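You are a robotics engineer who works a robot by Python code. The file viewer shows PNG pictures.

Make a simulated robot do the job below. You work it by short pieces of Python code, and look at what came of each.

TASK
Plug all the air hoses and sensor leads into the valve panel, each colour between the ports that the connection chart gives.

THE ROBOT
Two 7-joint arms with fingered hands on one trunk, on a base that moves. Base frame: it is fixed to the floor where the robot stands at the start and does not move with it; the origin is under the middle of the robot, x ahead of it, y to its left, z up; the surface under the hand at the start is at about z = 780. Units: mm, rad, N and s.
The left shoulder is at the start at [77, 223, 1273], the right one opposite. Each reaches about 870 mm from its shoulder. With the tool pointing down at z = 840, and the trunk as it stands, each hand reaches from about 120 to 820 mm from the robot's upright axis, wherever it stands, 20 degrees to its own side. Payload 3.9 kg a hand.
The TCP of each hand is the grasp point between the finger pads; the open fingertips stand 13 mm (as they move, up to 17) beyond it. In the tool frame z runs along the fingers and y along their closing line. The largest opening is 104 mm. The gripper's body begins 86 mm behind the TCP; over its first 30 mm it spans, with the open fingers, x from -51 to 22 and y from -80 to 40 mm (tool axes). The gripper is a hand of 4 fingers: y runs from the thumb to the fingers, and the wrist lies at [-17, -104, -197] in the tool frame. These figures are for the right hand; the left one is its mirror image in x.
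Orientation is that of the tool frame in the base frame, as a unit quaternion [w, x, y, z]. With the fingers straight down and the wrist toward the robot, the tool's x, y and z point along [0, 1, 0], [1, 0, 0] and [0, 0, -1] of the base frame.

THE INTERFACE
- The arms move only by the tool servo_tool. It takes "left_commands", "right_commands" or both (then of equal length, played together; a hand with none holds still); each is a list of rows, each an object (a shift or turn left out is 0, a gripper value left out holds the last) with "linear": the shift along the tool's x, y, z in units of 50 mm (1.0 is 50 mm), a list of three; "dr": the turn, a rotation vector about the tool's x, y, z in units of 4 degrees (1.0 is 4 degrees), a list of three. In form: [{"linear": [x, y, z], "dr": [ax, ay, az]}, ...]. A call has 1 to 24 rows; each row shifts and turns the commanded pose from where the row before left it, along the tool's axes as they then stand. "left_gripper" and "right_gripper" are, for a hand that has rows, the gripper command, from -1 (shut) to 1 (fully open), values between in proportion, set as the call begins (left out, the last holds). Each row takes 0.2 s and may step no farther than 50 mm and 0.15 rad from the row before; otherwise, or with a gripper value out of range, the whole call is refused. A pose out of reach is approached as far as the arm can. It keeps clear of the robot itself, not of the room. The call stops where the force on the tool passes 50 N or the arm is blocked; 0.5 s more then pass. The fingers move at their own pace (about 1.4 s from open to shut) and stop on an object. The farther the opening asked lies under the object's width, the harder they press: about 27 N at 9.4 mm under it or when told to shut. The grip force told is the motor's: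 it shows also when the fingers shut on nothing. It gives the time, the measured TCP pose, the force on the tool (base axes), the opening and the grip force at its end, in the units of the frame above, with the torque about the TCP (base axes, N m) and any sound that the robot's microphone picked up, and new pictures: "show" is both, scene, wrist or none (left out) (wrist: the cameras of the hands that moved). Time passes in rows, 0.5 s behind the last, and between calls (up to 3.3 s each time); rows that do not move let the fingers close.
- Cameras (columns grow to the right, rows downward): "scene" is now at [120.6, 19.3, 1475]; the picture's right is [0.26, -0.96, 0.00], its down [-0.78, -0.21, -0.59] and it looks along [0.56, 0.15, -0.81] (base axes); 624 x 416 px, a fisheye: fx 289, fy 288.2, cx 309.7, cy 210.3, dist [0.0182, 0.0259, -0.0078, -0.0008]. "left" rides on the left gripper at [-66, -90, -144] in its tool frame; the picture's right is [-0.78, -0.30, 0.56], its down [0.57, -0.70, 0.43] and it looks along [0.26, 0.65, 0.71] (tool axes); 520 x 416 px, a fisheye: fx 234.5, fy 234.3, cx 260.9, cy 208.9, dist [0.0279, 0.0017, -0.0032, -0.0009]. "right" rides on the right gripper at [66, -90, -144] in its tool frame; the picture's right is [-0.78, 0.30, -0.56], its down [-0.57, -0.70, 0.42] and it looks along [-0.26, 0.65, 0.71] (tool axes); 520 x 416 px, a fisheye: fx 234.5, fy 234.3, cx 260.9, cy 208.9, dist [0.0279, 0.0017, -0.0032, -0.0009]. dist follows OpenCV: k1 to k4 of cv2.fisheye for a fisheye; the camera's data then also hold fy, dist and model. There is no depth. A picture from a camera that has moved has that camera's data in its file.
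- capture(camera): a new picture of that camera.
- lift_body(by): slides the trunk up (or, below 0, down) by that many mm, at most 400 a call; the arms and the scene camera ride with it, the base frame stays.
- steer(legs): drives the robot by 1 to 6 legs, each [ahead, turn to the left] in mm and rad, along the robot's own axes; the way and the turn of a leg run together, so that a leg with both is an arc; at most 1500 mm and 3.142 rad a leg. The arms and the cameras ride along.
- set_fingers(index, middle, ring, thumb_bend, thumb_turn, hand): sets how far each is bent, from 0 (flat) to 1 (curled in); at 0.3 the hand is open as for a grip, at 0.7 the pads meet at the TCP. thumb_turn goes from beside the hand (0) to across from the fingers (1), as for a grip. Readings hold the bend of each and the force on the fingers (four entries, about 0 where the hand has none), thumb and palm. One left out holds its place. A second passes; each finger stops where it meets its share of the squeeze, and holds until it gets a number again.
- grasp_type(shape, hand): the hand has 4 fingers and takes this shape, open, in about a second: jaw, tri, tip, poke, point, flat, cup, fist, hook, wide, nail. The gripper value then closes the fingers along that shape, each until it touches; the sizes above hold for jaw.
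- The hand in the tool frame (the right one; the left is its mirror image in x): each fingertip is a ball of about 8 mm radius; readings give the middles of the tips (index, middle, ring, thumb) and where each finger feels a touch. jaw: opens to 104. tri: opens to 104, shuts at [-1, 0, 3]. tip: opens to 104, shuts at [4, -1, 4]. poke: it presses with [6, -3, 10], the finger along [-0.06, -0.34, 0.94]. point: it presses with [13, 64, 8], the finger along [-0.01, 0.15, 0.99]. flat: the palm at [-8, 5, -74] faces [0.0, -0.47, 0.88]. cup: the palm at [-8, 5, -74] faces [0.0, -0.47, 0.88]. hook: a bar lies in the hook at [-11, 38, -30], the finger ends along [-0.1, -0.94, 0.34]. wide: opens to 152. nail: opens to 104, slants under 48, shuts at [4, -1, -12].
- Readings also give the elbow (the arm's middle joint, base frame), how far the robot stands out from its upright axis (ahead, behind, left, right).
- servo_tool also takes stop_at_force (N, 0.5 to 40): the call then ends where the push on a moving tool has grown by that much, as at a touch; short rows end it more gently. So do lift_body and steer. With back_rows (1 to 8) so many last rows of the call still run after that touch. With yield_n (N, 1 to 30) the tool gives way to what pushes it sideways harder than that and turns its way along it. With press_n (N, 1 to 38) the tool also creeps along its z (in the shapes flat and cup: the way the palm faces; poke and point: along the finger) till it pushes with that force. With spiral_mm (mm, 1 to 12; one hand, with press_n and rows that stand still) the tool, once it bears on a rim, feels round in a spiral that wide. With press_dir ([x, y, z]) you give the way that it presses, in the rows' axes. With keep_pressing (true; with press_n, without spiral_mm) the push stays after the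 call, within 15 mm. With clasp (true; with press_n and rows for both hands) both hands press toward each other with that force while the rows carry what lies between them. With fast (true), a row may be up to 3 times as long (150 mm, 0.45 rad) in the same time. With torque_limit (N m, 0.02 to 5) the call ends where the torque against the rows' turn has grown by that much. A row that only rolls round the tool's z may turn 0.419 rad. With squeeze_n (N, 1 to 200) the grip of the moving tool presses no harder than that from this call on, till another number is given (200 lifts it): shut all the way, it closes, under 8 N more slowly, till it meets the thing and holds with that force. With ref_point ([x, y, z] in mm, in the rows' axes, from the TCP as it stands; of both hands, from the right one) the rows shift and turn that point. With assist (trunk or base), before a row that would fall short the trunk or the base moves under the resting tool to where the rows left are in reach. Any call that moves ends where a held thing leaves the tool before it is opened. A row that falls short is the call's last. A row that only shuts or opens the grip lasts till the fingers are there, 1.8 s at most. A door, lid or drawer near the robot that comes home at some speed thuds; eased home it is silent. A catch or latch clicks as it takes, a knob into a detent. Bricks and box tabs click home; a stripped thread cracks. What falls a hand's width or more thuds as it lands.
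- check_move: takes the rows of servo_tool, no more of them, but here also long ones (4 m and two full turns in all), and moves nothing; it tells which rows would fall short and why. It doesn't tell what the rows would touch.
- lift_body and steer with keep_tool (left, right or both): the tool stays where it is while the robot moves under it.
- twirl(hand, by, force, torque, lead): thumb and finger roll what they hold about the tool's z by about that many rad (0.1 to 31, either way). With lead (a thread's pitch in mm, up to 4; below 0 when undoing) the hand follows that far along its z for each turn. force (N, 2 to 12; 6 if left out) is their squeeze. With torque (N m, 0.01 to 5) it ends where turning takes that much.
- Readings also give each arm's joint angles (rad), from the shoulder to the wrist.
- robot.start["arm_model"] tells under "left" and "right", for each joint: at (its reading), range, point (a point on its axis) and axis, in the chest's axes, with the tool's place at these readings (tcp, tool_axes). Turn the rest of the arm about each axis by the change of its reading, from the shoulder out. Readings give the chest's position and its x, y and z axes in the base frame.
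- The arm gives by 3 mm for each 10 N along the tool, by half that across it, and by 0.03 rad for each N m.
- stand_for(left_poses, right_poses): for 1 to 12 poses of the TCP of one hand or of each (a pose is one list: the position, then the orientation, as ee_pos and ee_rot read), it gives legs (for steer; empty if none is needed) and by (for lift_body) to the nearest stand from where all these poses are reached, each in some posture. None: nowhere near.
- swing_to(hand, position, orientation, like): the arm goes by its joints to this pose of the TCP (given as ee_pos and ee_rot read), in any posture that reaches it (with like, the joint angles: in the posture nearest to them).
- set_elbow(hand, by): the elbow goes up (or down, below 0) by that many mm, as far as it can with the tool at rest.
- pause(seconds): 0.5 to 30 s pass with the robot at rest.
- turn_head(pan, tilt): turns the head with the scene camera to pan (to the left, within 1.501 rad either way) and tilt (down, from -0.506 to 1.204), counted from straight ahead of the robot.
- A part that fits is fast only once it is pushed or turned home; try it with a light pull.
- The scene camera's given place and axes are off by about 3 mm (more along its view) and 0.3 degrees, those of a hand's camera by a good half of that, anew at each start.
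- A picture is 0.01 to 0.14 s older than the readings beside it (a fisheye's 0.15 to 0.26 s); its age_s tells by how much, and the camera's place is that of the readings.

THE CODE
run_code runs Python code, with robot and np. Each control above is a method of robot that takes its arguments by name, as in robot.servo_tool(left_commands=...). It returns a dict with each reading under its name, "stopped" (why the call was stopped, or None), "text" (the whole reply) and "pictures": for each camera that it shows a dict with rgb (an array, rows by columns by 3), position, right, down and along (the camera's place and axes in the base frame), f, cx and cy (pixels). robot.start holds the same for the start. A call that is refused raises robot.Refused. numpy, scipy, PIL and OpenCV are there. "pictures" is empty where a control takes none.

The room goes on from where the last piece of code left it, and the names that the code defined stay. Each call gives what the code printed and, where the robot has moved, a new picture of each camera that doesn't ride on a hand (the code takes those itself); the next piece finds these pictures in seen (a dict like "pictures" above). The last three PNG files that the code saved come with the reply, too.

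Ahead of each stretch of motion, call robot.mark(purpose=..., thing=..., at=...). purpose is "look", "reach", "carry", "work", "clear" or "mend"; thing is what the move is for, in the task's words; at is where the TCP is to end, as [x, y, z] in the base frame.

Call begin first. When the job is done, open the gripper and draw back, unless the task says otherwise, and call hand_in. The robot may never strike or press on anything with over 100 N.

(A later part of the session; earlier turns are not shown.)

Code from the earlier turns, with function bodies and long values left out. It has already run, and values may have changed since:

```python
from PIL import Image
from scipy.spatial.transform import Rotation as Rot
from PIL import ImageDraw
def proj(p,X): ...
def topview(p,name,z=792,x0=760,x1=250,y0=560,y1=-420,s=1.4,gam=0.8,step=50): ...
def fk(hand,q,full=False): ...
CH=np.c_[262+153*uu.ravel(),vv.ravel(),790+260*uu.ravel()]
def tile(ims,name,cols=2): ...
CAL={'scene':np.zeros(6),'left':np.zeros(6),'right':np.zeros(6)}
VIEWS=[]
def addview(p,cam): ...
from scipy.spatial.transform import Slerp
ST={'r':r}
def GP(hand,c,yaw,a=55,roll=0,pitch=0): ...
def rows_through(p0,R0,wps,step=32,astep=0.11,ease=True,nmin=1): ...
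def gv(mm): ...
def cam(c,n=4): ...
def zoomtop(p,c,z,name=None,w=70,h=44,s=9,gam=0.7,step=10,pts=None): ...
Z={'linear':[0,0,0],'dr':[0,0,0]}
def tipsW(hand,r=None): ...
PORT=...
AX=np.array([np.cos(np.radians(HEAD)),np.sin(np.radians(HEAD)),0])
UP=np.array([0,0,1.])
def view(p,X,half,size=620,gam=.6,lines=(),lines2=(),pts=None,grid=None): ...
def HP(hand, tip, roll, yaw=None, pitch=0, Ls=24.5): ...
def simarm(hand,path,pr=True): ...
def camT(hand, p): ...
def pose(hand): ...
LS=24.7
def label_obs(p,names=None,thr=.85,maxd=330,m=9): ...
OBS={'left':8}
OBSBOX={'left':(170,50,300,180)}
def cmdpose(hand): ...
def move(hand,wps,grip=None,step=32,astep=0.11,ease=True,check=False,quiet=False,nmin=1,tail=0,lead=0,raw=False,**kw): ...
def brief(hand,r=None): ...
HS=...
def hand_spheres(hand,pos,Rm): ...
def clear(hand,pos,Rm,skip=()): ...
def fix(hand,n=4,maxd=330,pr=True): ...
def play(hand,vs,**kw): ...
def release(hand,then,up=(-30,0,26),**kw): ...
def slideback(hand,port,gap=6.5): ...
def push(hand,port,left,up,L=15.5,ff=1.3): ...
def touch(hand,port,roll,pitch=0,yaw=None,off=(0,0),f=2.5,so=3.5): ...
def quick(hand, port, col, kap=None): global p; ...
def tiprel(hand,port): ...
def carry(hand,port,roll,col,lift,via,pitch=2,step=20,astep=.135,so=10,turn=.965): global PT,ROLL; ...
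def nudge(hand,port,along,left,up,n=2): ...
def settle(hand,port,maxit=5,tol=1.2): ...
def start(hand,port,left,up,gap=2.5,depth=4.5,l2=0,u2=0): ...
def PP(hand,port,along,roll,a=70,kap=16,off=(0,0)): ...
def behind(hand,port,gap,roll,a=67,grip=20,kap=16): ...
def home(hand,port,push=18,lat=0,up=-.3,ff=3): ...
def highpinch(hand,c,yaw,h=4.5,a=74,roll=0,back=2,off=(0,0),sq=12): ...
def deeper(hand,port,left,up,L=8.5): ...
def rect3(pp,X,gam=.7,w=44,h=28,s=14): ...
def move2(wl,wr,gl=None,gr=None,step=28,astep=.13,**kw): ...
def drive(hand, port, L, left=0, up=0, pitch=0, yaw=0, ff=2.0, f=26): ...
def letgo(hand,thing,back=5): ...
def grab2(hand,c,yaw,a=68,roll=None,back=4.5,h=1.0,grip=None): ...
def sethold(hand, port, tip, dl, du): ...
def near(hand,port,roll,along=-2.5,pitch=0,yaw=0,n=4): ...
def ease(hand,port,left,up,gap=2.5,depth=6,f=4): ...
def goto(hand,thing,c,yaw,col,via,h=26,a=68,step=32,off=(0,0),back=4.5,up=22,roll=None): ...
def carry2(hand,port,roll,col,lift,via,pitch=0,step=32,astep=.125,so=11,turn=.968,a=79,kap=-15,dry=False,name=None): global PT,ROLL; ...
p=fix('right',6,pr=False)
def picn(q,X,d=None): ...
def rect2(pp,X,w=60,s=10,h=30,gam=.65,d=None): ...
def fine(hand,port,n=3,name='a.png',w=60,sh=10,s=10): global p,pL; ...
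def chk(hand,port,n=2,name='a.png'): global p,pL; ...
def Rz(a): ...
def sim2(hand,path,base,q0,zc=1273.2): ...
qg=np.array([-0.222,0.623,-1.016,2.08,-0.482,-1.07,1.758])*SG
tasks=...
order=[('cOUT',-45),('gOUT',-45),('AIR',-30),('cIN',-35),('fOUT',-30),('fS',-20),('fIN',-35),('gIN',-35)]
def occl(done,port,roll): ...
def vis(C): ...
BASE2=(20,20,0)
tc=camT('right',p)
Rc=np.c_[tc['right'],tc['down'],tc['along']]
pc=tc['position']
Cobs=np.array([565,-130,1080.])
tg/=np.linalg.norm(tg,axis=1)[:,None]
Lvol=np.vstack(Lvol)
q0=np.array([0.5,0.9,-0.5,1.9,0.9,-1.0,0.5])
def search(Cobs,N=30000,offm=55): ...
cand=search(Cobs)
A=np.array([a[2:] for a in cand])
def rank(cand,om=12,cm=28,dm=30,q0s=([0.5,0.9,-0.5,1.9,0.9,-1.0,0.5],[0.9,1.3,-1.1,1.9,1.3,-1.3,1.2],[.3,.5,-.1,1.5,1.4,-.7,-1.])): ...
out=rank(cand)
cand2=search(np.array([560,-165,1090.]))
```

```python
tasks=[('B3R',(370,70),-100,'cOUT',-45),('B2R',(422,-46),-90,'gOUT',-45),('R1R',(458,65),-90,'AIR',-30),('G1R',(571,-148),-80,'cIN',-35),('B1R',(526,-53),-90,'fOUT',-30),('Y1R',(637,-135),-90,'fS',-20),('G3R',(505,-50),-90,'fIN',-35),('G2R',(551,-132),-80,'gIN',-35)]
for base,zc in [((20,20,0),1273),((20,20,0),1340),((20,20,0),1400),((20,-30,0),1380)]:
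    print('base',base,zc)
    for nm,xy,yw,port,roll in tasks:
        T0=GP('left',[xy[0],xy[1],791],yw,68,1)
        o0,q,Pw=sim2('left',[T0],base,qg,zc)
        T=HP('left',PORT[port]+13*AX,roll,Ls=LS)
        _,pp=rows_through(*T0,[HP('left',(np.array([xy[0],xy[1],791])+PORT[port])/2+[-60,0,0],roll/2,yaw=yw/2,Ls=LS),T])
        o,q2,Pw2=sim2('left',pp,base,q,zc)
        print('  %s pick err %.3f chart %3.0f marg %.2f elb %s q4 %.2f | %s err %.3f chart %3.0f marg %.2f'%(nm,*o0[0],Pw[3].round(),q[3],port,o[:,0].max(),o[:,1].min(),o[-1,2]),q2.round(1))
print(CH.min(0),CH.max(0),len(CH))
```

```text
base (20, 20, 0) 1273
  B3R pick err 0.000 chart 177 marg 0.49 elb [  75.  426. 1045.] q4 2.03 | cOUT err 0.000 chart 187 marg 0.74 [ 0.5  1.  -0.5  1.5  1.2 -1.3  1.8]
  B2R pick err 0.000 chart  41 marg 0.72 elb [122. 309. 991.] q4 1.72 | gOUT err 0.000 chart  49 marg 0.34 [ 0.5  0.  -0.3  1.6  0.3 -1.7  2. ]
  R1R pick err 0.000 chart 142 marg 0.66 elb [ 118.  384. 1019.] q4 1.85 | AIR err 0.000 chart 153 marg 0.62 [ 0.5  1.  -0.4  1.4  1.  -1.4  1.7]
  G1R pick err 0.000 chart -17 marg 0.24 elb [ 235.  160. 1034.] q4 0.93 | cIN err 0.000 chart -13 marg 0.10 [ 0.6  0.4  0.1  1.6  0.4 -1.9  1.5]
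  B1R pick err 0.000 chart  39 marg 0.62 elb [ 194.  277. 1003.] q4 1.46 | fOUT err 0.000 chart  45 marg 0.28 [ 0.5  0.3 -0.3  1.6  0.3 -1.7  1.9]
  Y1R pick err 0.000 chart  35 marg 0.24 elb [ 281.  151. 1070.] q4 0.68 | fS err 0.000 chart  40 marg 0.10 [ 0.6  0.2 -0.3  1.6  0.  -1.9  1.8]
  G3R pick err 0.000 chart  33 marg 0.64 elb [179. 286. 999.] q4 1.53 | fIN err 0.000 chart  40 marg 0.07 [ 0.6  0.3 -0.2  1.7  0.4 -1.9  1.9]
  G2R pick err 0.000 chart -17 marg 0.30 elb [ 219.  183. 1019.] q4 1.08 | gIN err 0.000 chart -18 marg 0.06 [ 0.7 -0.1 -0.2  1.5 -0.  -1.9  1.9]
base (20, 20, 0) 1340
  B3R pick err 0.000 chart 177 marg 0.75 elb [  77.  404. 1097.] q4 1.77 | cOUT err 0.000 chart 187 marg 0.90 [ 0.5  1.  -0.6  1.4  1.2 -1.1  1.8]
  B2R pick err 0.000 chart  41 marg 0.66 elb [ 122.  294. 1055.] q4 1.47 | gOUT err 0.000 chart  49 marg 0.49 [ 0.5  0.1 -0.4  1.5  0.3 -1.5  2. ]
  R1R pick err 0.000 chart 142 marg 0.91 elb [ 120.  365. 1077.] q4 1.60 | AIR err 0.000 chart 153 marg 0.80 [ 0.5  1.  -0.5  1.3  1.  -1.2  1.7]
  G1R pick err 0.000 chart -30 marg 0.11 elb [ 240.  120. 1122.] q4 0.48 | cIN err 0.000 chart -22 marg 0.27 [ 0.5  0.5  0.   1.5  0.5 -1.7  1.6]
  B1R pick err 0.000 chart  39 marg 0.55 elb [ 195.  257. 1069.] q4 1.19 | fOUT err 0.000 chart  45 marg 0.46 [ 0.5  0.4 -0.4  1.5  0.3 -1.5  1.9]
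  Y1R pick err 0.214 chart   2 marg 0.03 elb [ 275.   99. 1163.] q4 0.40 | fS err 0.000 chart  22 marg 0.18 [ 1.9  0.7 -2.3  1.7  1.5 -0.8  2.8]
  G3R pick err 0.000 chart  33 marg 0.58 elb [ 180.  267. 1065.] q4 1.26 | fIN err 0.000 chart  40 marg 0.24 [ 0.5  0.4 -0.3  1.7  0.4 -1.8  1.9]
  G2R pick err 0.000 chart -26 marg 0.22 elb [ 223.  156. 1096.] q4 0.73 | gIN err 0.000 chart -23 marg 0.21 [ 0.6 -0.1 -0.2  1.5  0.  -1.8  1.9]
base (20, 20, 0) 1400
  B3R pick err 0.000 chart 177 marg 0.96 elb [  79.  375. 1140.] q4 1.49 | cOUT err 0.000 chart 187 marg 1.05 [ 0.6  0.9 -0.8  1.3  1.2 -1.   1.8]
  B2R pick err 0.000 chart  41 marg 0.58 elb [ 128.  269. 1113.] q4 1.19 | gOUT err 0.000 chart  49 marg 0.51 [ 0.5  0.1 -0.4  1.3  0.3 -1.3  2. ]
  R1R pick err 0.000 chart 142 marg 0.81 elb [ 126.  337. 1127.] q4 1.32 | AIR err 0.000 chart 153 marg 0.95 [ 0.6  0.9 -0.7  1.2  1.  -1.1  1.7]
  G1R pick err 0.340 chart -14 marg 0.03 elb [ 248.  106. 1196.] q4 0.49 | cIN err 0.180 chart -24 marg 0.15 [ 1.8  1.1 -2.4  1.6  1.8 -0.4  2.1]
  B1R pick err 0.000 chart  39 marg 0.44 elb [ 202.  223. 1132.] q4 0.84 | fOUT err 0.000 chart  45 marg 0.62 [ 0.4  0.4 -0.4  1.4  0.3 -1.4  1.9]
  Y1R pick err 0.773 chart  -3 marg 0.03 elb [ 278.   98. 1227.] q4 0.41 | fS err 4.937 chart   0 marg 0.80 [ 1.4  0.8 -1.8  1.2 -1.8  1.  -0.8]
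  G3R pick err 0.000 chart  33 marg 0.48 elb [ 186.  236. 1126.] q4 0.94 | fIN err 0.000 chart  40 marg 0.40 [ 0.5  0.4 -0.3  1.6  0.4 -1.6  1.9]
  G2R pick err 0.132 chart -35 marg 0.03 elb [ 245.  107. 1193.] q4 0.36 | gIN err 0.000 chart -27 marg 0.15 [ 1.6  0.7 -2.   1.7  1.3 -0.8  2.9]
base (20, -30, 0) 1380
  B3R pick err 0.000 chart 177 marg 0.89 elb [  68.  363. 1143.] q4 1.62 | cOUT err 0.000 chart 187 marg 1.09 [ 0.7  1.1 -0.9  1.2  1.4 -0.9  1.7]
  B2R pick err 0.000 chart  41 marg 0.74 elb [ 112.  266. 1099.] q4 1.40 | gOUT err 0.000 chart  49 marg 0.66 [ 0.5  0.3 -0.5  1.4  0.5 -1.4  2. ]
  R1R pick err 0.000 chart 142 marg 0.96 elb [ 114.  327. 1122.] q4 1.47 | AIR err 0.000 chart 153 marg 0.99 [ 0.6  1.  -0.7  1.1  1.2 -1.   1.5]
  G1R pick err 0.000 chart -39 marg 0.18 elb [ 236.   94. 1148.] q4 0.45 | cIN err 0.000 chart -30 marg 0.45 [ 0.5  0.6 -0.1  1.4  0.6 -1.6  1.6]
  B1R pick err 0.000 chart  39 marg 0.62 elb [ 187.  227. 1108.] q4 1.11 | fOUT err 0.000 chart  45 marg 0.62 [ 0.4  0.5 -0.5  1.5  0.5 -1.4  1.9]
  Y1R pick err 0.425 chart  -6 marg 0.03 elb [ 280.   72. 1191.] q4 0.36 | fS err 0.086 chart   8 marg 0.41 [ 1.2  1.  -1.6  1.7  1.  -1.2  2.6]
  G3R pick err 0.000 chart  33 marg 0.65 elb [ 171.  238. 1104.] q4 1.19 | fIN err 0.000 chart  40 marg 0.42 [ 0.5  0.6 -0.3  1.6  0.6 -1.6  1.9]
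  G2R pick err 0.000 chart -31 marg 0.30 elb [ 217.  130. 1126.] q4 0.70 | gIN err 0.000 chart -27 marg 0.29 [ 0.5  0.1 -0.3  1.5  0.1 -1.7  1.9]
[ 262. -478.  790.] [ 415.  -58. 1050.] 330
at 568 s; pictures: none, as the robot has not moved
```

```python
def RZY(z,y):
    z=np.array(z,float); z/=np.linalg.norm(z); y=np.array(y,float); y-=z*(y@z); y/=np.linalg.norm(y); return np.c_[np.cross(y,z),y,z]
Robs=RZY([.88,.3,-.37],[-.2,.95,.25]); Cobs=np.array([552,-160,1080.]); Pobs=Cobs-Robs@pc
print('obs TCP',Pobs.round(),clear('right',Pobs,Robs),vis(Cobs).round())
Rw=Robs@Rc; tg=np.array([PORT[k] for k,_ in order])-Cobs; print(np.degrees(np.arccos((tg/np.linalg.norm(tg,axis=1)[:,None])@Rw[:,2])).round())
p0,R0=pose('right')
wr=[(p0-35*AX-22*R0[:,2],R0),(np.array([560,315,1095.]),RZY([.5,.35,-.79],[.75,-.5,.2])),(np.array([550,318,1135.]),RZY([.7,.3,-.65],[.5,.5,.7])),(np.array([560,320,1160.]),Robs)]
_,pp=rows_through(p0,R0,wr); print([clear('right',*t)[0] for t in pp[3::3]]); simarm('right',pp)
move('right',wr,check=True)
Tl=GP('left',[320,660,1050],-180,68,0)
pl,Rl=pose('left'); wl=[(pl+[-130,30,50],Slerp([0,1],Rot.from_matrix([Rl,Tl[1]]))(.3).as_matrix()),Tl]
_,pp=rows_through(pl,Rl,wl); simarm('left',pp); move('left',wl,check=True)
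```

```text
obs TCP [ 687.  -42. 1108.] [(45.7, 'ttip', 'plate'), (67.3, 'iDIP', 'gcyl'), (72.7, 'iDIP', 'gsens')] [14. 10. 10. 14.  6. 10. 13. 11.]
[30. 30. 30. 24. 29. 23. 20. 12.]
[(32.7, 'itip', 'cShose'), (53.6, 'itip', 'cShose'), (69.8, 'itip', 'cShose'), (82.2, 'iDIP', 'cShose'), (96.2, 'itip', 'cShose'), (109.4, 'itip', 'cShose'), (121.2, 'itip', 'cShose'), (127.0, 'ttip', 'cShose'), (127.6, 'tIP', 'cShose'), (126.9, 'tIP', 'cShose'), (127.5, 'tIP', 'cShose'), (130.5, 'tIP', 'cShose')]
  sim: maxerr 0.066 minchart 126 endchart 216 margin 0.03 q [ 1.33  1.65 -1.42  2.17 -2.44 -0.2   2.97] elb [ 194.  -67. 1353.] wrist [ 417.  160. 1221.]
29 every row is in reach
  sim: maxerr 0.000 minchart 757 endchart 791 margin 0.09 q [-0.18  1.05  0.21  2.42  1.86 -1.68 -0.44] elb [  74.  898. 1135.] wrist [ 389.  765. 1221.]
15 every row is in reach
at 568 s; pictures: scene
```

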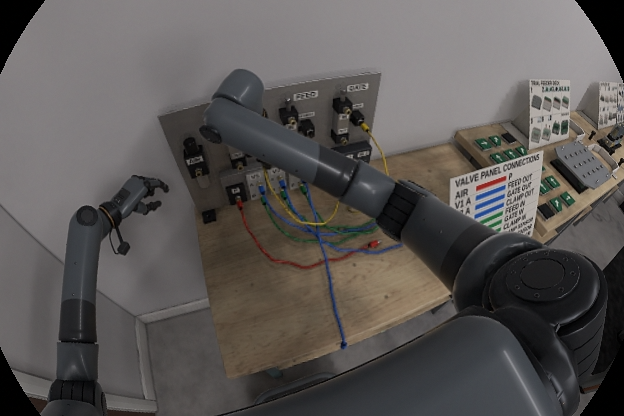

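```python
Ppark=np.array([560,330,1150.]); BASE1=(19.9,418.3,0)
o,qpk,Pw=sim2('right',[(Ppark,Robs)],BASE1,[0.6,1.2,-1.1,2.2,0.8,-0.1,-0.4]); print(o,qpk.round(2),Pw[3].round(),Pw[5].round())
_,pp=rows_through(Ppark-[0,398,0],Robs,[(Pobs,Robs)]); o,q2,Pw=sim2('right',pp,BASE2,qpk); print(o.round(2),q2.round(2),Pw[3].round(),Pw[5].round())
r=ST['r']; cp=np.array(r['chest position']); qs=np.array(r['right_joint angles'])
ret=[(p0-35*AX-22*R0[:,2],R0),(p0-75*AX+[0,0,55],R0)]
_,pp=rows_through(p0,R0,ret); o,qr,_=sim2('right',pp,BASE1,qs); print(qr.round(2))
for u in np.linspace(0,1,9):
    T,RT,P,A=fk('right',qr+(qpk-qr)*u,True); print((T+cp).round(),clear('right',T+cp,RT)[0])
```

```text
[[5.13380252e-07 1.78224564e+02 1.55707749e-01]] [ 0.34  1.36 -0.65  2.36  0.53 -0.07 -0.43] [ 168.  -76. 1213.] [ 417.  170. 1211.]
[[  0.   107.84   0.19]
 [  0.   102.06   0.26]
 [  0.    95.55   0.35]
 [  0.    90.68   0.44]
 [  0.    87.69   0.54]
 [  0.    86.93   0.61]
 [  0.    86.74   0.64]] [ 0.85  1.12 -1.11  1.87  0.65  0.07 -0.51] [ 274. -422. 1209.] [ 543. -202. 1169.]
[ 0.87  0.65 -0.73  1.98  0.92 -1.98  2.97]
[ 588.  348. 1075.] (47.9, 'iDIP', 'cShose')
[ 597.  355. 1072.] (38.3, 'iDIP', 'cShose')
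[ 601.  355. 1074.] (43.5, 'iDIP', 'cSplug')
[ 600.  350. 1078.] (48.3, 'iDIP', 'cIN')
[ 596.  341. 1083.] (56.2, 'iDIP', 'cIN')
[ 592.  331. 1091.] (73.7, 'iDIP', 'cIN')
[ 587.  324. 1104.] (88.3, 'ttip', 'cShose')
[ 577.  323. 1124.] (99.1, 'tIP', 'cShose')
[ 558.  330. 1150.] (121.7, 'tIP', 'cShose')
at 568 s; pictures: none, as the robot has not moved
```

```python
ST['rel']=letgo('right','yellow sensor lead at CLAMP SENSOR')
p0,R0=ST['rel']
robot.mark(purpose='clear',thing='both hands back from the valve panel, for the drive to the free hose ends',at=Ppark.tolist())
ret=[(p0-35*AX-22*R0[:,2],R0),(p0-90*AX+[0,0,62],R0)]
Tl=GP('left',[335,660,1045],-180,68,0)
pl,Rl=pose('left'); wl=[(pl+[-130,30,45],Slerp([0,1],Rot.from_matrix([Rl,Tl[1]]))(.3).as_matrix()),Tl]
r=move2(wl,ret,step=38,astep=.135)
def R2q(Rm): x,y,z,w=Rot.from_matrix(Rm).as_quat(); return [w,x,y,z]
if not r['stopped']:
    r=robot.swing_to(hand='right',position=Ppark.tolist(),orientation=R2q(Robs),like=qpk.tolist()); ST['r']=r; brief('right')
```

```text
t 568.8 pinch [662.1, 310.9, 1034.4] F [-4.23, -0.53, -1.36] tips [8.4, 20.4, -11.4] [1.2, -23.5, -12.3] ff [0.0, 0.1, 0.0, 0.1, 0.0, 0.1] q [0.86, 0.41, -0.66, 1.56, 0.61, -1.99, 2.84] elb [337.0, 134.0, 1121.0]
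t 570.5 pinch [530.5, 624.4, 1017.8] F [0.7, -0.2, 0.0] tips [-9.6, 20.7, 4.3] [0.2, -22.9, 3.1] ff [0.0, 0.0, 0.0, 0.0, 0.0, 0.1] q [0.1, 0.79, -0.03, 2.06, 1.48, -1.18, -0.62] elb [145.0, 848.0, 1070.0]
   > right hand out of reach, approached as far as the arm can: row 6 (row 6: joint 6, 7 at its end (1 is at the sh
t 570.5 pinch [622.1, 300.5, 1041.3] F [-0.5, -0.4, 0.0] tips [8.4, 20.4, -11.4] [1.5, -21.2, -13.2] ff [0.0, 0.0, 0.1, 0.0, 0.0, 0.0] q [0.83, 0.58, -0.74, 1.8, 0.79, -2.01, 3.01] elb [327.0, 89.0, 1130.0]
   > right hand out of reach, approached as far as the arm can: row 6 (row 6: joint 6, 7 at its end (1 is at the sh
t 574.3 pinch [546.8, 325.3, 1149.9] F [-0.9, -0.4, 0.5] tips [8.4, 20.4, -11.4] [1.5, -21.2, -13.2] ff [0.0, 0.0, 0.0, 0.1, 0.1, 0.0] q [0.35, 1.38, -0.67, 2.34, 0.39, -0.04, -0.29] elb [167.0, -78.0, 1215.0]
at 574 s; pictures: scene
```

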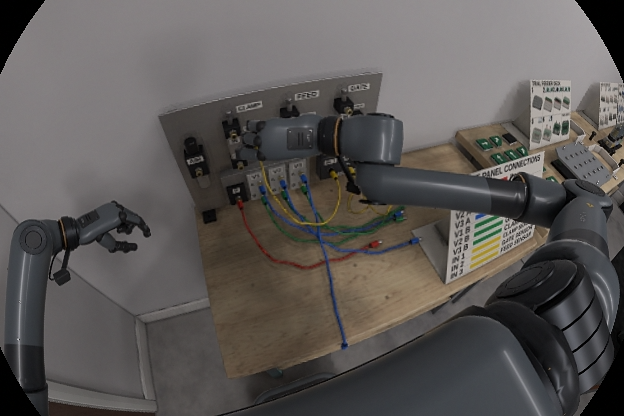

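```python
pL=cam('left',5); pR=cam('right',5)
tile([view(pL,PORT['cS']-20*AX,45,size=500),view(pR,PORT['cS']-20*AX,70,size=500)],'a.png')
print(r['text'])
```

```text
time: 574.3
left_ee_pos: [537.4, 621.2, 1007.9]
left_ee_rot: [0.164, 0.955, 0.246, 0.022]
left_force: [1.2, -0.1, -0.2]
left_ft_torque: [-0.02, 0.03, -0.03]
left_grip_width: 26.7
left_grip_force: 0.1
left_shape: tip
left_bend: [0.61, 0.93, 0.95, 0.6, 1.0]
left_finger forces: [0.0, 0.1, 0.0, 0.1, 0.0, 0.1]
left_fingertips: [[-9.6, 20.7, 4.3], [11.0, -2.7, -46.2], [29.6, -6.9, -54.1], [0.2, -22.9, 3.1]]
left_joint angles: [0.105, 0.792, -0.031, 2.061, 1.478, -1.187, -0.618]
left_elbow: [145.0, 846.5, 1073.5]
right_ee_pos: [559.3, 330.2, 1150.3]
right_ee_rot: [0.535, -0.021, 0.828, 0.168]
right_force: [-0.9, -0.4, 0.5]
right_ft_torque: [0.0, -0.04, -0.03]
right_grip_width: 28.6
right_grip_force: 0.1
right_shape: nail
right_bend: [0.71, 0.93, 0.95, 0.5, 1.0]
right_finger forces: [0.0, 0.0, 0.0, 0.1, 0.1, 0.0]
right_fingertips: [[8.4, 20.4, -11.4], [-11.4, -4.5, -45.9], [-30.1, -6.9, -54.2], [1.5, -21.2, -13.2]]
right_joint angles: [0.351, 1.375, -0.67, 2.34, 0.386, -0.04, -0.29]
right_elbow: [166.8, -77.9, 1215.3]
trunk travel left (down, up): [-724.0, 216.0]
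robot x, y, heading: [19.9, 418.3, 0.001]
stands out: [570.0, 243.0, 505.0, 568.0]
chest position: [17.1, 420.9, 1270.7]
chest axes: [[1.0, 0.0001, 0.0001], [-0.0001, 1.0, 0.0001], [-0.0001, -0.0001, 1.0]]
head pan, tilt: [-0.379, 0.902]
at 574 s; pictures: a.png
```

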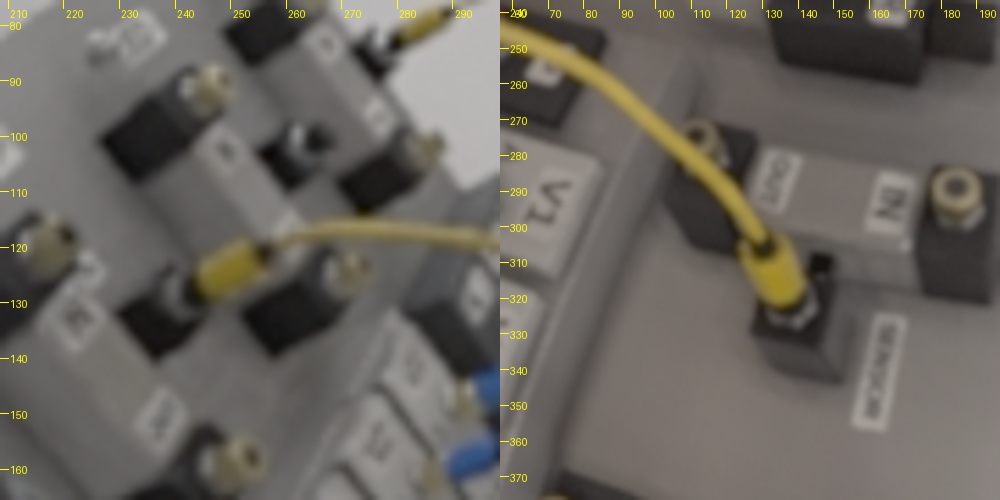

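```python
if not hasattr(robot,'_st'):
    pass
def SV_(**kw):
    r=robot.servo_tool(**kw)
    if not r['stopped'] and 'out of reach' in r['text']: r['stopped']='out of reach'
    ST['r']=r; return r
def move(hand,wps,grip=None,step=32,astep=0.11,ease=True,check=False,quiet=False,nmin=1,tail=0,lead=0,raw=False,**kw):
    p0,R0=pose(hand) if raw else cmdpose(hand); rows,path=rows_through(p0,R0,wps,step,astep,ease,nmin)
    rows=[Z]*lead+rows+[Z]*tail
    if check:
        if len(rows)>24: rows,path=rows_through(p0,R0,wps,45,0.14,False)
        c=robot.check_move(**{hand+'_commands':rows[:24]}); print(len(rows),c['text'].split('\n'+hand+' fingertips')[0]); return path
    for k in range(0,len(rows),24):
        a={hand+'_commands':rows[k:k+24]}
        if grip is not None and k==0: a[hand+'_gripper']=gv(grip)
        r=SV_(**a,**kw)
        if r['stopped']: break
    if not quiet or r['stopped']:
        brief(hand); p,Rm=pose(hand)
        print('   err',(p-wps[-1][0]).round(1),np.degrees(Rot.from_matrix(Rm@wps[-1][1].T).as_rotvec()).round(1))
    return r
def move2(wl,wr,gl=None,gr=None,step=28,astep=.13,**kw):
    n=max(len(rows_through(*cmdpose(h),w,step,astep)[0]) for h,w in (('left',wl),('right',wr)))
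    R_={h:rows_through(*cmdpose(h),w,step,astep,True,n)[0] for h,w in (('left',wl),('right',wr))}
    n=max(len(v) for v in R_.values())
    for h in R_: R_[h]=R_[h]+[Z]*(n-len(R_[h]))
    for k in range(0,n,24):
        a={h+'_commands':R_[h][k:k+24] for h in R_}
        if k==0 and gl is not None: a['left_gripper']=gv(gl)
        if k==0 and gr is not None: a['right_gripper']=gv(gr)
        r=SV_(**a,**kw)
        if r['stopped']: break
    brief('left'); brief('right'); return r
OBS.pop('left',None)
r=move('left',[Tl],step=40,astep=.135)
if not r['stopped']:
    robot.mark(purpose='reach',thing='stand for the free hose ends',at=[335,260,1045])
    r=robot.steer(legs=[[-100,-1.571],[400,0],[100,1.571]]); ST['r']=r; print(r['stopped']); print(r['text'])
```

```text
t 576.4 pinch [336.0, 664.8, 1043.8] F [-0.4, 0.7, 0.0] tips [-9.6, 20.7, 4.3] [0.2, -22.9, 3.1] ff [0.1, 0.0, 0.0, 0.1, 0.0, 0.0] q [-0.13, 1.06, 0.18, 2.37, 1.86, -1.68, -0.46] elb [87.0, 899.0, 1134.0]
   err [ 1.   4.7 -1.2] [-0.2  0.  -0. ]
stopped in leg 3: the robot was blocked (the scanner: something stands in the base's way); the commanded pose is now the measured one
time: 589.0
left_ee_pos: [375.8, -19.6, 1030.8]
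left_ee_rot: [-0.092, 0.938, -0.29, -0.168]
left_force: [0.6, 0.5, -0.1]
left_ft_torque: [-0.01, 0.02, 0.01]
left_grip_width: 26.7
left_grip_force: 0.1
left_shape: tip
left_bend: [0.61, 0.93, 0.95, 0.6, 1.0]
left_finger forces: [0.0, 0.0, 0.0, 0.0, 0.0, 0.0]
left_fingertips: [[-9.6, 20.7, 4.3], [11.0, -2.7, -46.2], [29.6, -6.9, -54.1], [0.2, -22.9, 3.1]]
left_joint angles: [-0.129, 1.061, 0.173, 2.368, 1.859, -1.679, -0.463]
left_elbow: [376.0, 324.9, 1132.5]
right_ee_pos: [290.7, -410.1, 1149.8]
right_ee_rot: [0.558, 0.306, 0.769, -0.055]
right_force: [0.6, -0.1, -0.3]
right_ft_torque: [0.04, 0.03, 0.02]
right_grip_width: 28.6
right_grip_force: 0.0
right_shape: nail
right_bend: [0.71, 0.93, 0.95, 0.5, 1.0]
right_finger forces: [0.1, 0.1, 0.0, 0.0, 0.0, 0.0]
right_fingertips: [[8.4, 20.4, -11.4], [-11.4, -4.5, -45.9], [-30.1, -6.9, -54.2], [1.5, -21.2, -13.2]]
right_joint angles: [0.351, 1.374, -0.67, 2.339, 0.386, -0.038, -0.288]
right_elbow: [-274.8, -408.9, 1211.2]
trunk travel left (down, up): [-725.0, 215.0]
robot x, y, heading: [-19.2, 46.2, -0.803]
stands out: [552.0, 237.0, 559.0, 568.0]
chest position: [-19.3, 43.4, 1272.1]
chest axes: [[0.6922, -0.7217, -0.0001], [0.7217, 0.6922, 0.0], [0.0001, -0.0001, 1.0]]
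head pan, tilt: [-0.379, 0.902]
stops so far: 1
stopped in leg 3: the robot was blocked (the scanner: something stands in the base's way); the commanded pose is now the measured one
at 589 s; pictures: scene
```

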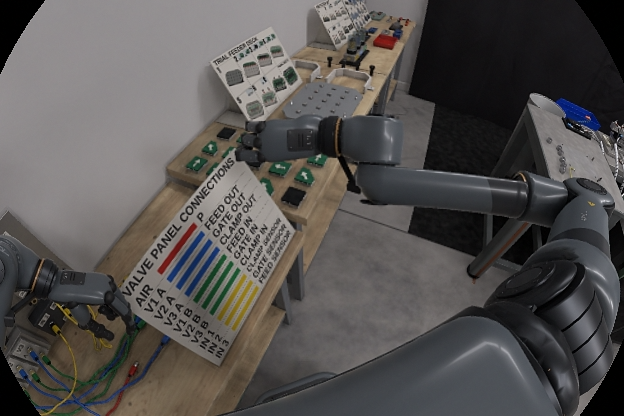

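```python
g=lambda a:Image.fromarray((255*(np.clip(np.asarray(a,float),0,255)/255.)**.55).astype(np.uint8))
pL=cam('left',3); pR=cam('right',3); ps=cam('scene',3)
tile([g(pL['rgb']),g(pR['rgb'])],'a.png')
tile([g(VIEWS[0]['p']['rgb']),g(VIEWS[1]['p']['rgb'])],'b.png')
g(ps['rgb']).resize((1248,832),Image.LANCZOS).save('s.png')
print(robot.start['text'] if 'text' in robot.start else robot.start.keys())
```

```text
time: 0.0
left_ee_pos: [490.1, 356.5, 1232.5]
left_ee_rot: [0.0, 0.707, 0.707, -0.001]
left_force: [1.1, -0.1, -0.3]
left_ft_torque: [-0.02, -0.01, -0.01]
left_grip_width: 103.5
left_grip_force: 0.0
left_shape: jaw
left_bend: [0.3, 0.3, 0.3, 0.3, 0.98]
left_finger forces: [0.1, 0.0, 0.0, 0.0, 0.0, 0.1]
left_fingertips: [[-12.4, 58.9, 3.6], [11.0, 60.8, 3.7], [34.7, 59.9, 0.3], [-0.4, -60.2, 1.2]]
left_joint angles: [0.347, 1.101, 0.3, 2.251, 1.148, -1.833, 0.571]
left_elbow: [173.1, 480.6, 1170.8]
right_ee_pos: [542.2, -178.7, 1225.9]
right_ee_rot: [0.0, 0.707, 0.707, 0.0]
right_force: [0.0, -1.0, 0.6]
right_ft_torque: [-0.01, 0.0, -0.02]
right_grip_width: 103.5
right_grip_force: 0.0
right_shape: jaw
right_bend: [0.3, 0.3, 0.3, 0.3, 0.98]
right_finger forces: [0.0, 0.0, 0.1, 0.1, 0.1, 0.0]
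right_fingertips: [[11.3, 58.7, 2.6], [-11.2, 59.5, 4.3], [-34.8, 59.3, 0.1], [0.1, -59.7, 0.8]]
right_joint angles: [1.424, 1.503, -1.063, 2.283, 1.323, -1.346, 1.182]
right_elbow: [218.9, -469.5, 1362.8]
trunk travel left (down, up): [-725.0, 215.0]
robot x, y, heading: [-1.3, -0.7, -0.005]
stands out: [619.0, 235.0, 558.0, 536.0]
chest position: [0.3, -0.2, 1271.9]
chest axes: [[1.0, 0.0, -0.0002], [0.0, 1.0, 0.0], [0.0002, 0.0, 1.0]]
head pan, tilt: [0.267, 0.946]
at 589 s; pictures: a.png, b.png, s.png
```

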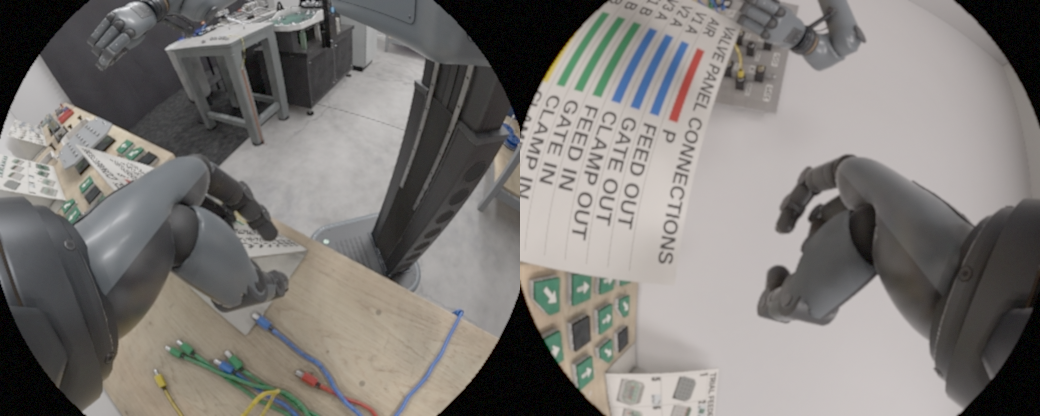

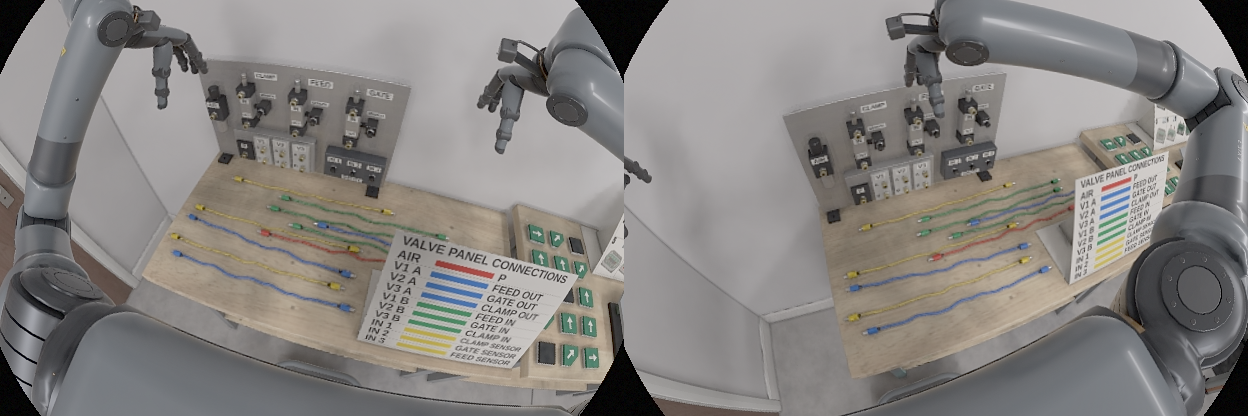

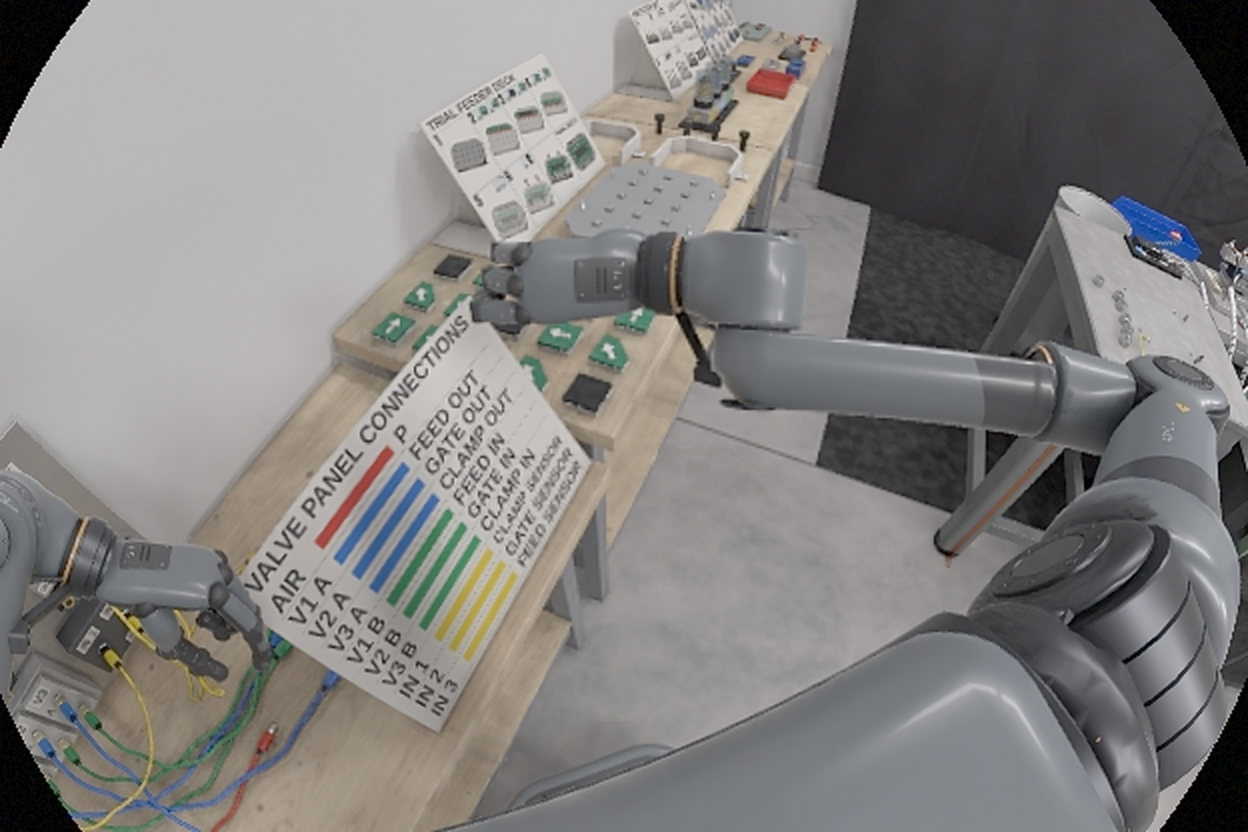

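```python
r=robot.steer(legs=[[-20,0.36],[57,0.443]]); ST['r']=r; print(r['stopped'],r['robot x, y, heading'],r['chest position'],r['left_ee_pos'],r['right_ee_pos'],r['right_elbow'])
```

```text
None [19.3, 42.8, 0.002] [19.6, 42.0, 1270.7] [337.4, 284.2, 1030.1] [562.3, -48.5, 1149.5] [172.0, -453.8, 1214.0]
at 592 s; pictures: scene
```

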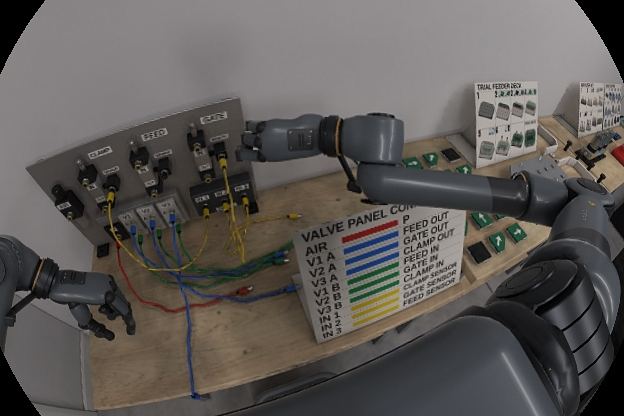

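```python
pR=fix('right',4,maxd=420)
pL=cam('left',5); ps=cam('scene',6)
o=label_obs(ps,maxd=1200,thr=.7); print([(a[2],a[3],(a[1]-proj(ps,a[0])).round(1).tolist()) for a in o])
tile([topview(pL,None,z=785,x0=480,x1=190,y0=400,y1=60,s=2,step=20),topview(ps,None,z=785,x0=480,x1=190,y0=400,y1=60,s=2,step=20)],'a.png')
tile([g(pL['rgb']),g(pR['rgb'])],'b.png')
```

```text
['IN2l', 'IN3l', 'GATEl'] pnp n=3 [0.12 0.19 0.14] [-0.2 -0.9  2.3] res [0.1 0.2 0.2]
true-reading [-0.2  2.7  0.7] [ 0.17 -0.02  0.22]
[('AIRl', 0.99, [0.5, -0.1]), ('cOUTl', 0.98, [0.2, 0.1]), ('fOUTl', 0.95, [0.4, -0.1]), ('gOUTl', 0.97, [0.6, -0.1]), ('Pl', 0.81, [0.4, -0.1]), ('V1l', 0.83, [0.3, -0.1]), ('V2l', 0.78, [0.4, -0.0]), ('V3l', 0.88, [0.4, -0.0]), ('IN1l', 0.98, [0.4, -0.0]), ('IN2l', 0.9, [0.7, -0.2]), ('IN3l', 0.95, [0.3, -0.2]), ('CLAMPl', 0.97, [0.3, -0.1]), ('FEEDl', 0.95, [0.5, -0.1]), ('GATEl', 0.94, [0.6, -0.1]), ('k1', 0.72, [0.3, -0.2]), ('k2', 0.99, [0.2, -0.2]), ('k3', 0.85, [0.7, -0.1]), ('k4', 0.98, [0.5, -0.0])]
at 592 s; pictures: a.png, b.png
```

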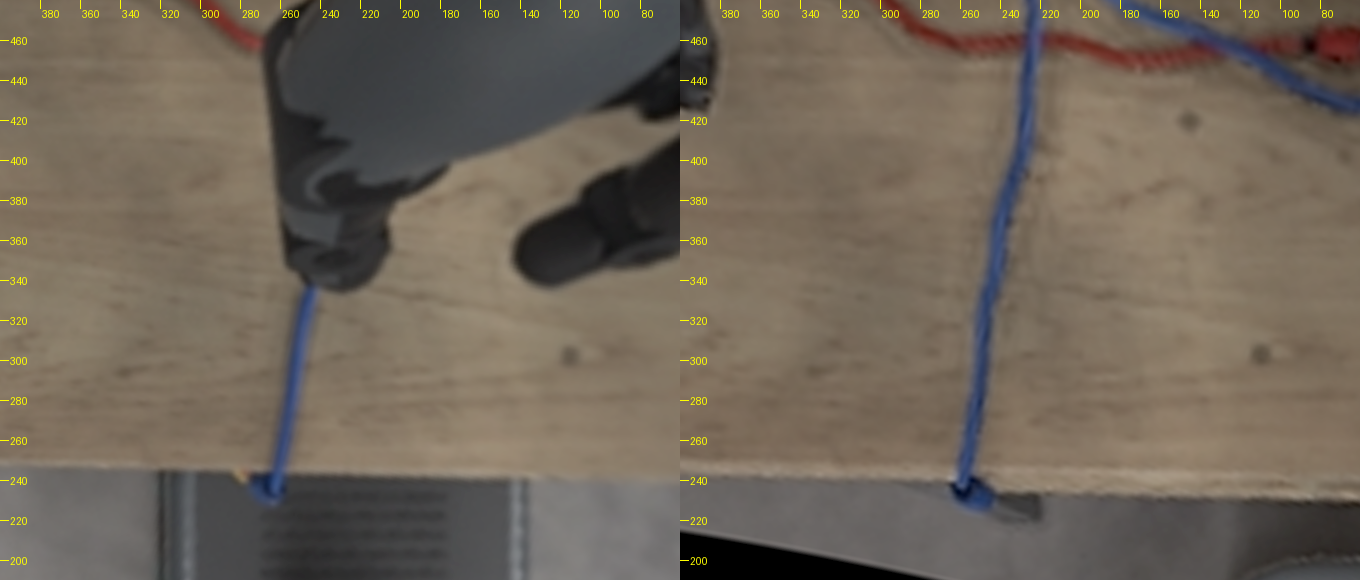

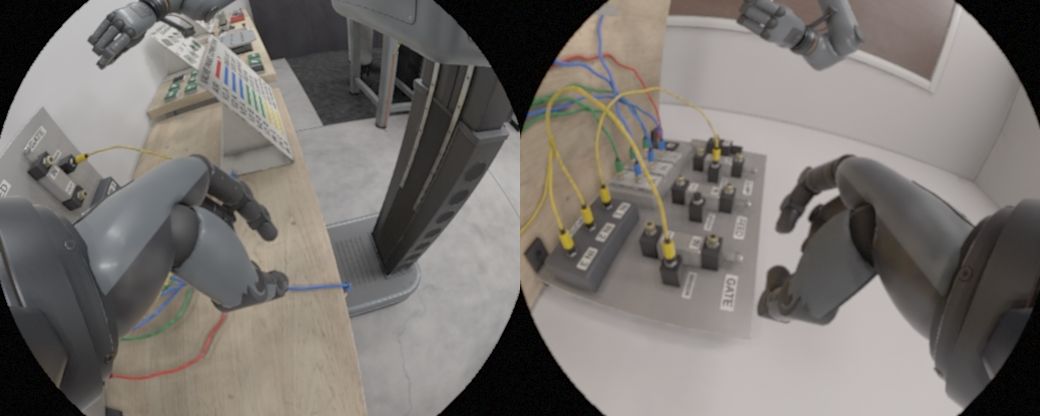

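```python
BASE2=(19.3,42.8,0.002)
cH=np.array([275,255.5,789.]); yH=-190
robot.mark(purpose='reach',thing='blue hose hanging over the table edge',at=[275,255,800])
r=robot.grasp_type(shape='nail',hand='left'); ST['r']=r
Th=GP('left',cH+[0,0,24],yH,72,0)
_,pp=rows_through(*pose('left'),[Th]); simarm('left',pp)
r=move2([Th],[(Pobs,Robs)],gl=24,step=34)
p=fix('left',4,pr=True)
tile([view(p,cH,60,size=520),zoomtop(p,cH,785,w=120,h=120,s=4.33,step=10)],'a.png')
print([t.round(1) for t in tipsW('left')])
```

```text
sim: maxerr 0.000 minchart 357 endchart 357 margin 0.13 q [-0.3   0.9  -0.38  2.18  1.29 -1.35 -0.93] elb [  38.  483. 1085.] wrist [349. 349. 988.]
t 595.8 pinch [276.2, 255.0, 811.5] F [-0.9, -0.2, 0.9] tips [-9.4, 19.0, -12.4] [-0.4, -21.5, -13.0] ff [0.0, 0.1, 0.0, 0.1, 0.0, 0.0] q [-0.28, 0.9, -0.4, 2.17, 1.3, -1.34, -0.93] elb [40.0, 484.0, 1085.0]
   > stops so far: 1
t 595.8 pinch [673.6, -45.0, 1108.3] F [-0.4, 0.7, -0.7] tips [8.4, 20.4, -11.4] [1.5, -21.2, -13.2] ff [0.1, 0.0, 0.1, 0.1, 0.0, 0.1] q [0.83, 1.17, -1.11, 1.85, 0.46, 0.13, -0.31] elb [265.0, -414.0, 1212.0]
   > stops so far: 1
[] true-reading [-1.2  0.8 -0.5] [ 0.11  0.14 -0.04]
[array([272.6, 233.8, 811.7]), array([280.3, 274.6, 812. ])]
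at 596 s; pictures: scene, a.png
```

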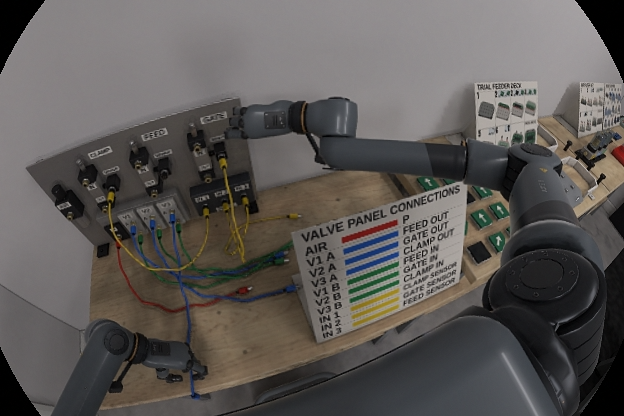

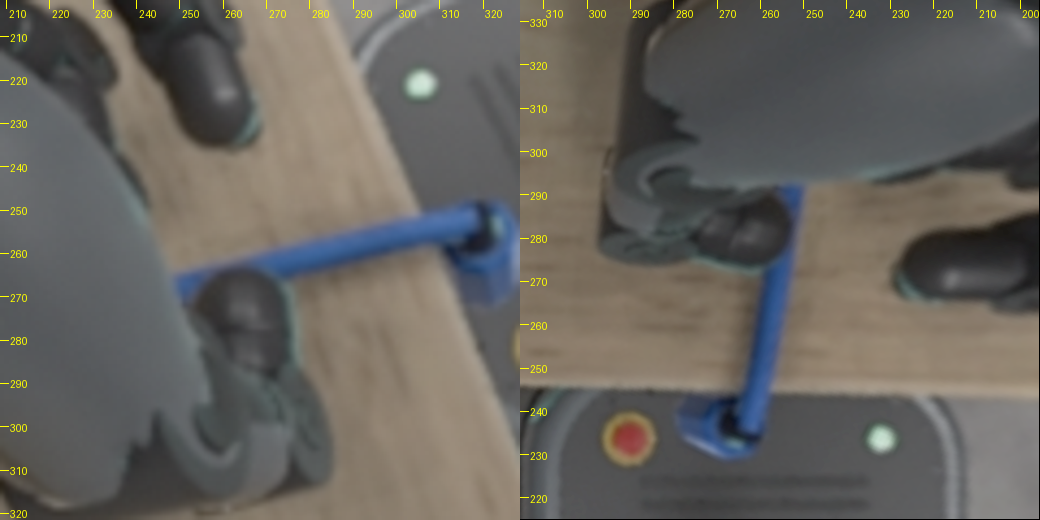

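```python
def circ(X,p,r): 
    v=X-p['position']; v/=np.linalg.norm(v); a=np.cross(v,UP+[.01,0,0]); a/=np.linalg.norm(a); b=np.cross(v,a)
    return [X+r*(np.cos(t)*a+np.sin(t)*b) for t in np.linspace(0,2*np.pi,25)]
P_,R_=pose('left'); ft=np.array(ST['r']['left_fingertips']); T=[P_+R_@ft[0],P_+R_@ft[3]]
im1=view(p,(T[0]+T[1])/2,40,size=520,lines=[circ(t,p,7) for t in T])
pR=fix('right',8,maxd=700)
P_,R_=pose('right'); ft=np.array(ST['r']['right_fingertips']); T=[P_+R_@ft[0],P_+R_@ft[3]]
im2=view(pR,(T[0]+T[1])/2,40,size=520,lines=[circ(t,pR,7) for t in T])
tile([im1,im2],'a.png')
im=g(pR['rgb']).resize((1040,832),Image.LANCZOS); d=ImageDraw.Draw(im)
for k,_ in order:
    u,v=(proj(pR,PORT[k])+.5)*2; d.ellipse([u-2,v-2,u+2,v+2],outline=(255,0,0)); print(k,proj(pR,PORT[k]).round())
im.save('b.png')
```

```text
['AIRl', 'cOUTl', 'IN1l', 'IN2l', 'IN3l', 'CLAMPl', 'FEEDl', 'k1'] pnp n=8 [0.05 0.23 0.22] [ 1.1 -2.7  1.9] res [0.4 0.5 0.2 0.2 0.1 0.5 0.4 0.2]
true-reading [-0.4  1.7  1.5] [ 0.33 -0.05  0.17]
cOUT [200. 102.]
gOUT [146. 155.]
AIR [215.  96.]
cIN [244. 110.]
fOUT [181. 120.]
fS [205. 134.]
fIN [239. 130.]
gIN [230. 169.]
at 596 s; pictures: a.png, b.png
```

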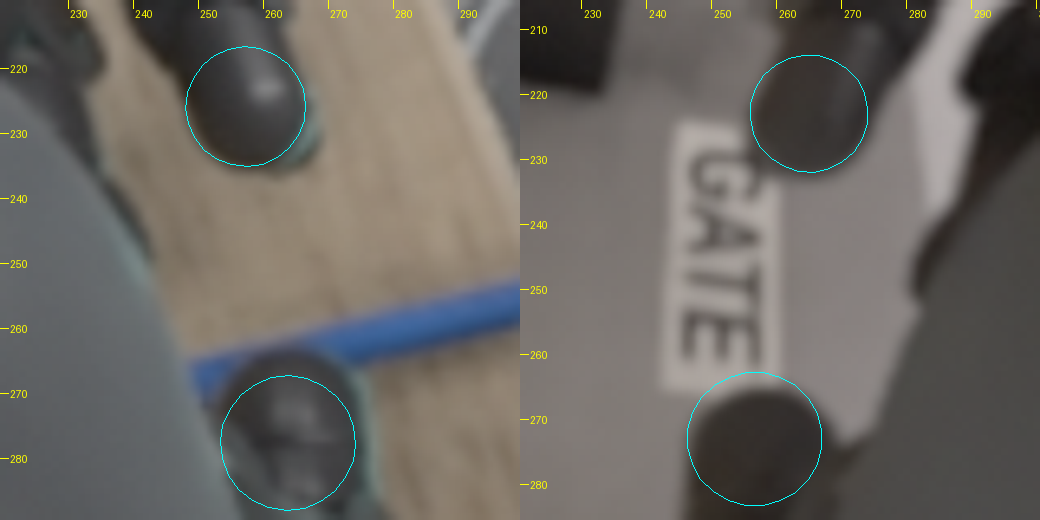

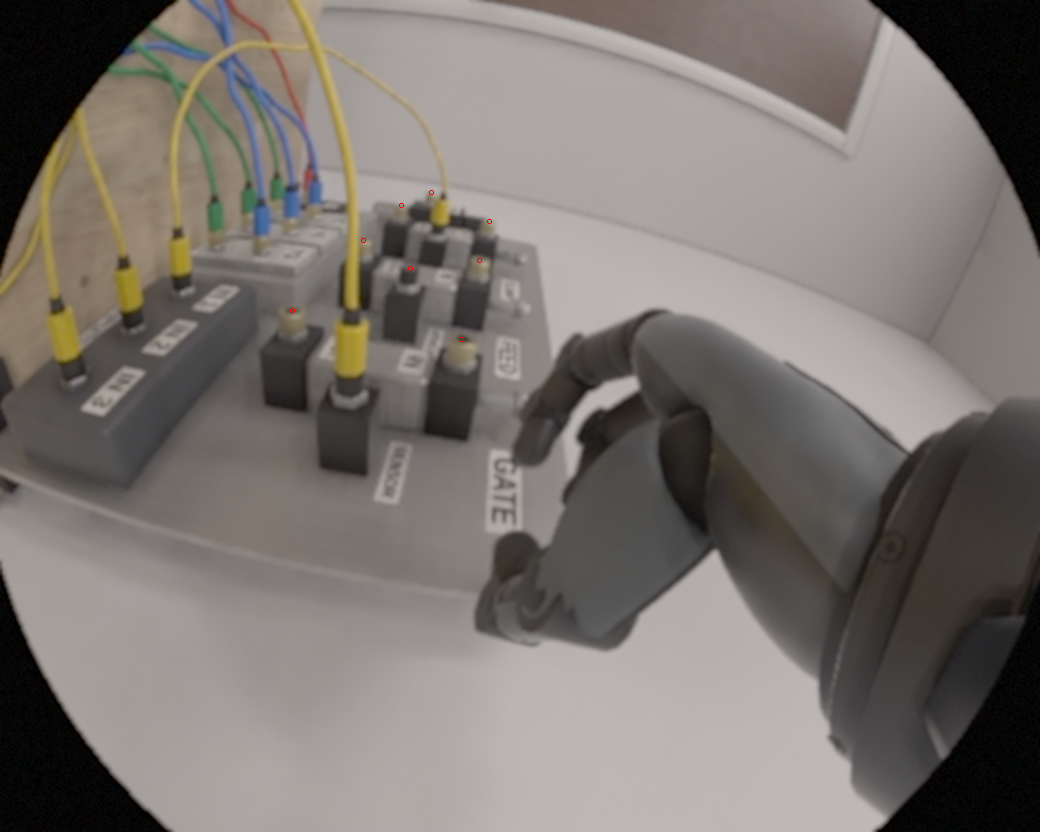

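```python
CAL['none']=np.zeros(6); OBS['right']=addview(pR,'none'); OBSBOX['right']=(150,195,256,275)
p=fix('left',2,pr=False)
cH=np.array([275,256,789.])
robot.mark(purpose='reach',thing='blue hose hanging over the table edge',at=[275,256,778])
ok=highpinch('left',cH,yH,h=0.6,a=72,back=0,sq=12)
if ok:
    robot.mark(purpose='carry',thing='blue hose, its free plug back onto the table',at=[335,150,785])
    r=move('left',[GP('left',[278,254,815],yH,72,0),GP('left',[284,240,852],yH+6,72,0)],step=16)
    p=fix('left',3,pr=False); view(p,pose('left')[0]+[-20,0,-10],90,size=700).save('a.png')
```

```text
true-reading [-1.2  0.8 -0.5] [ 0.11  0.14 -0.04]
tips z [791.1, 791.8] F [0.4, 0.1, 0.2]
closed: w 0.4 [0.0, 0.0, 0.1, 0.1, 0.0, 0.0] None
at 600 s; pictures: scene
```

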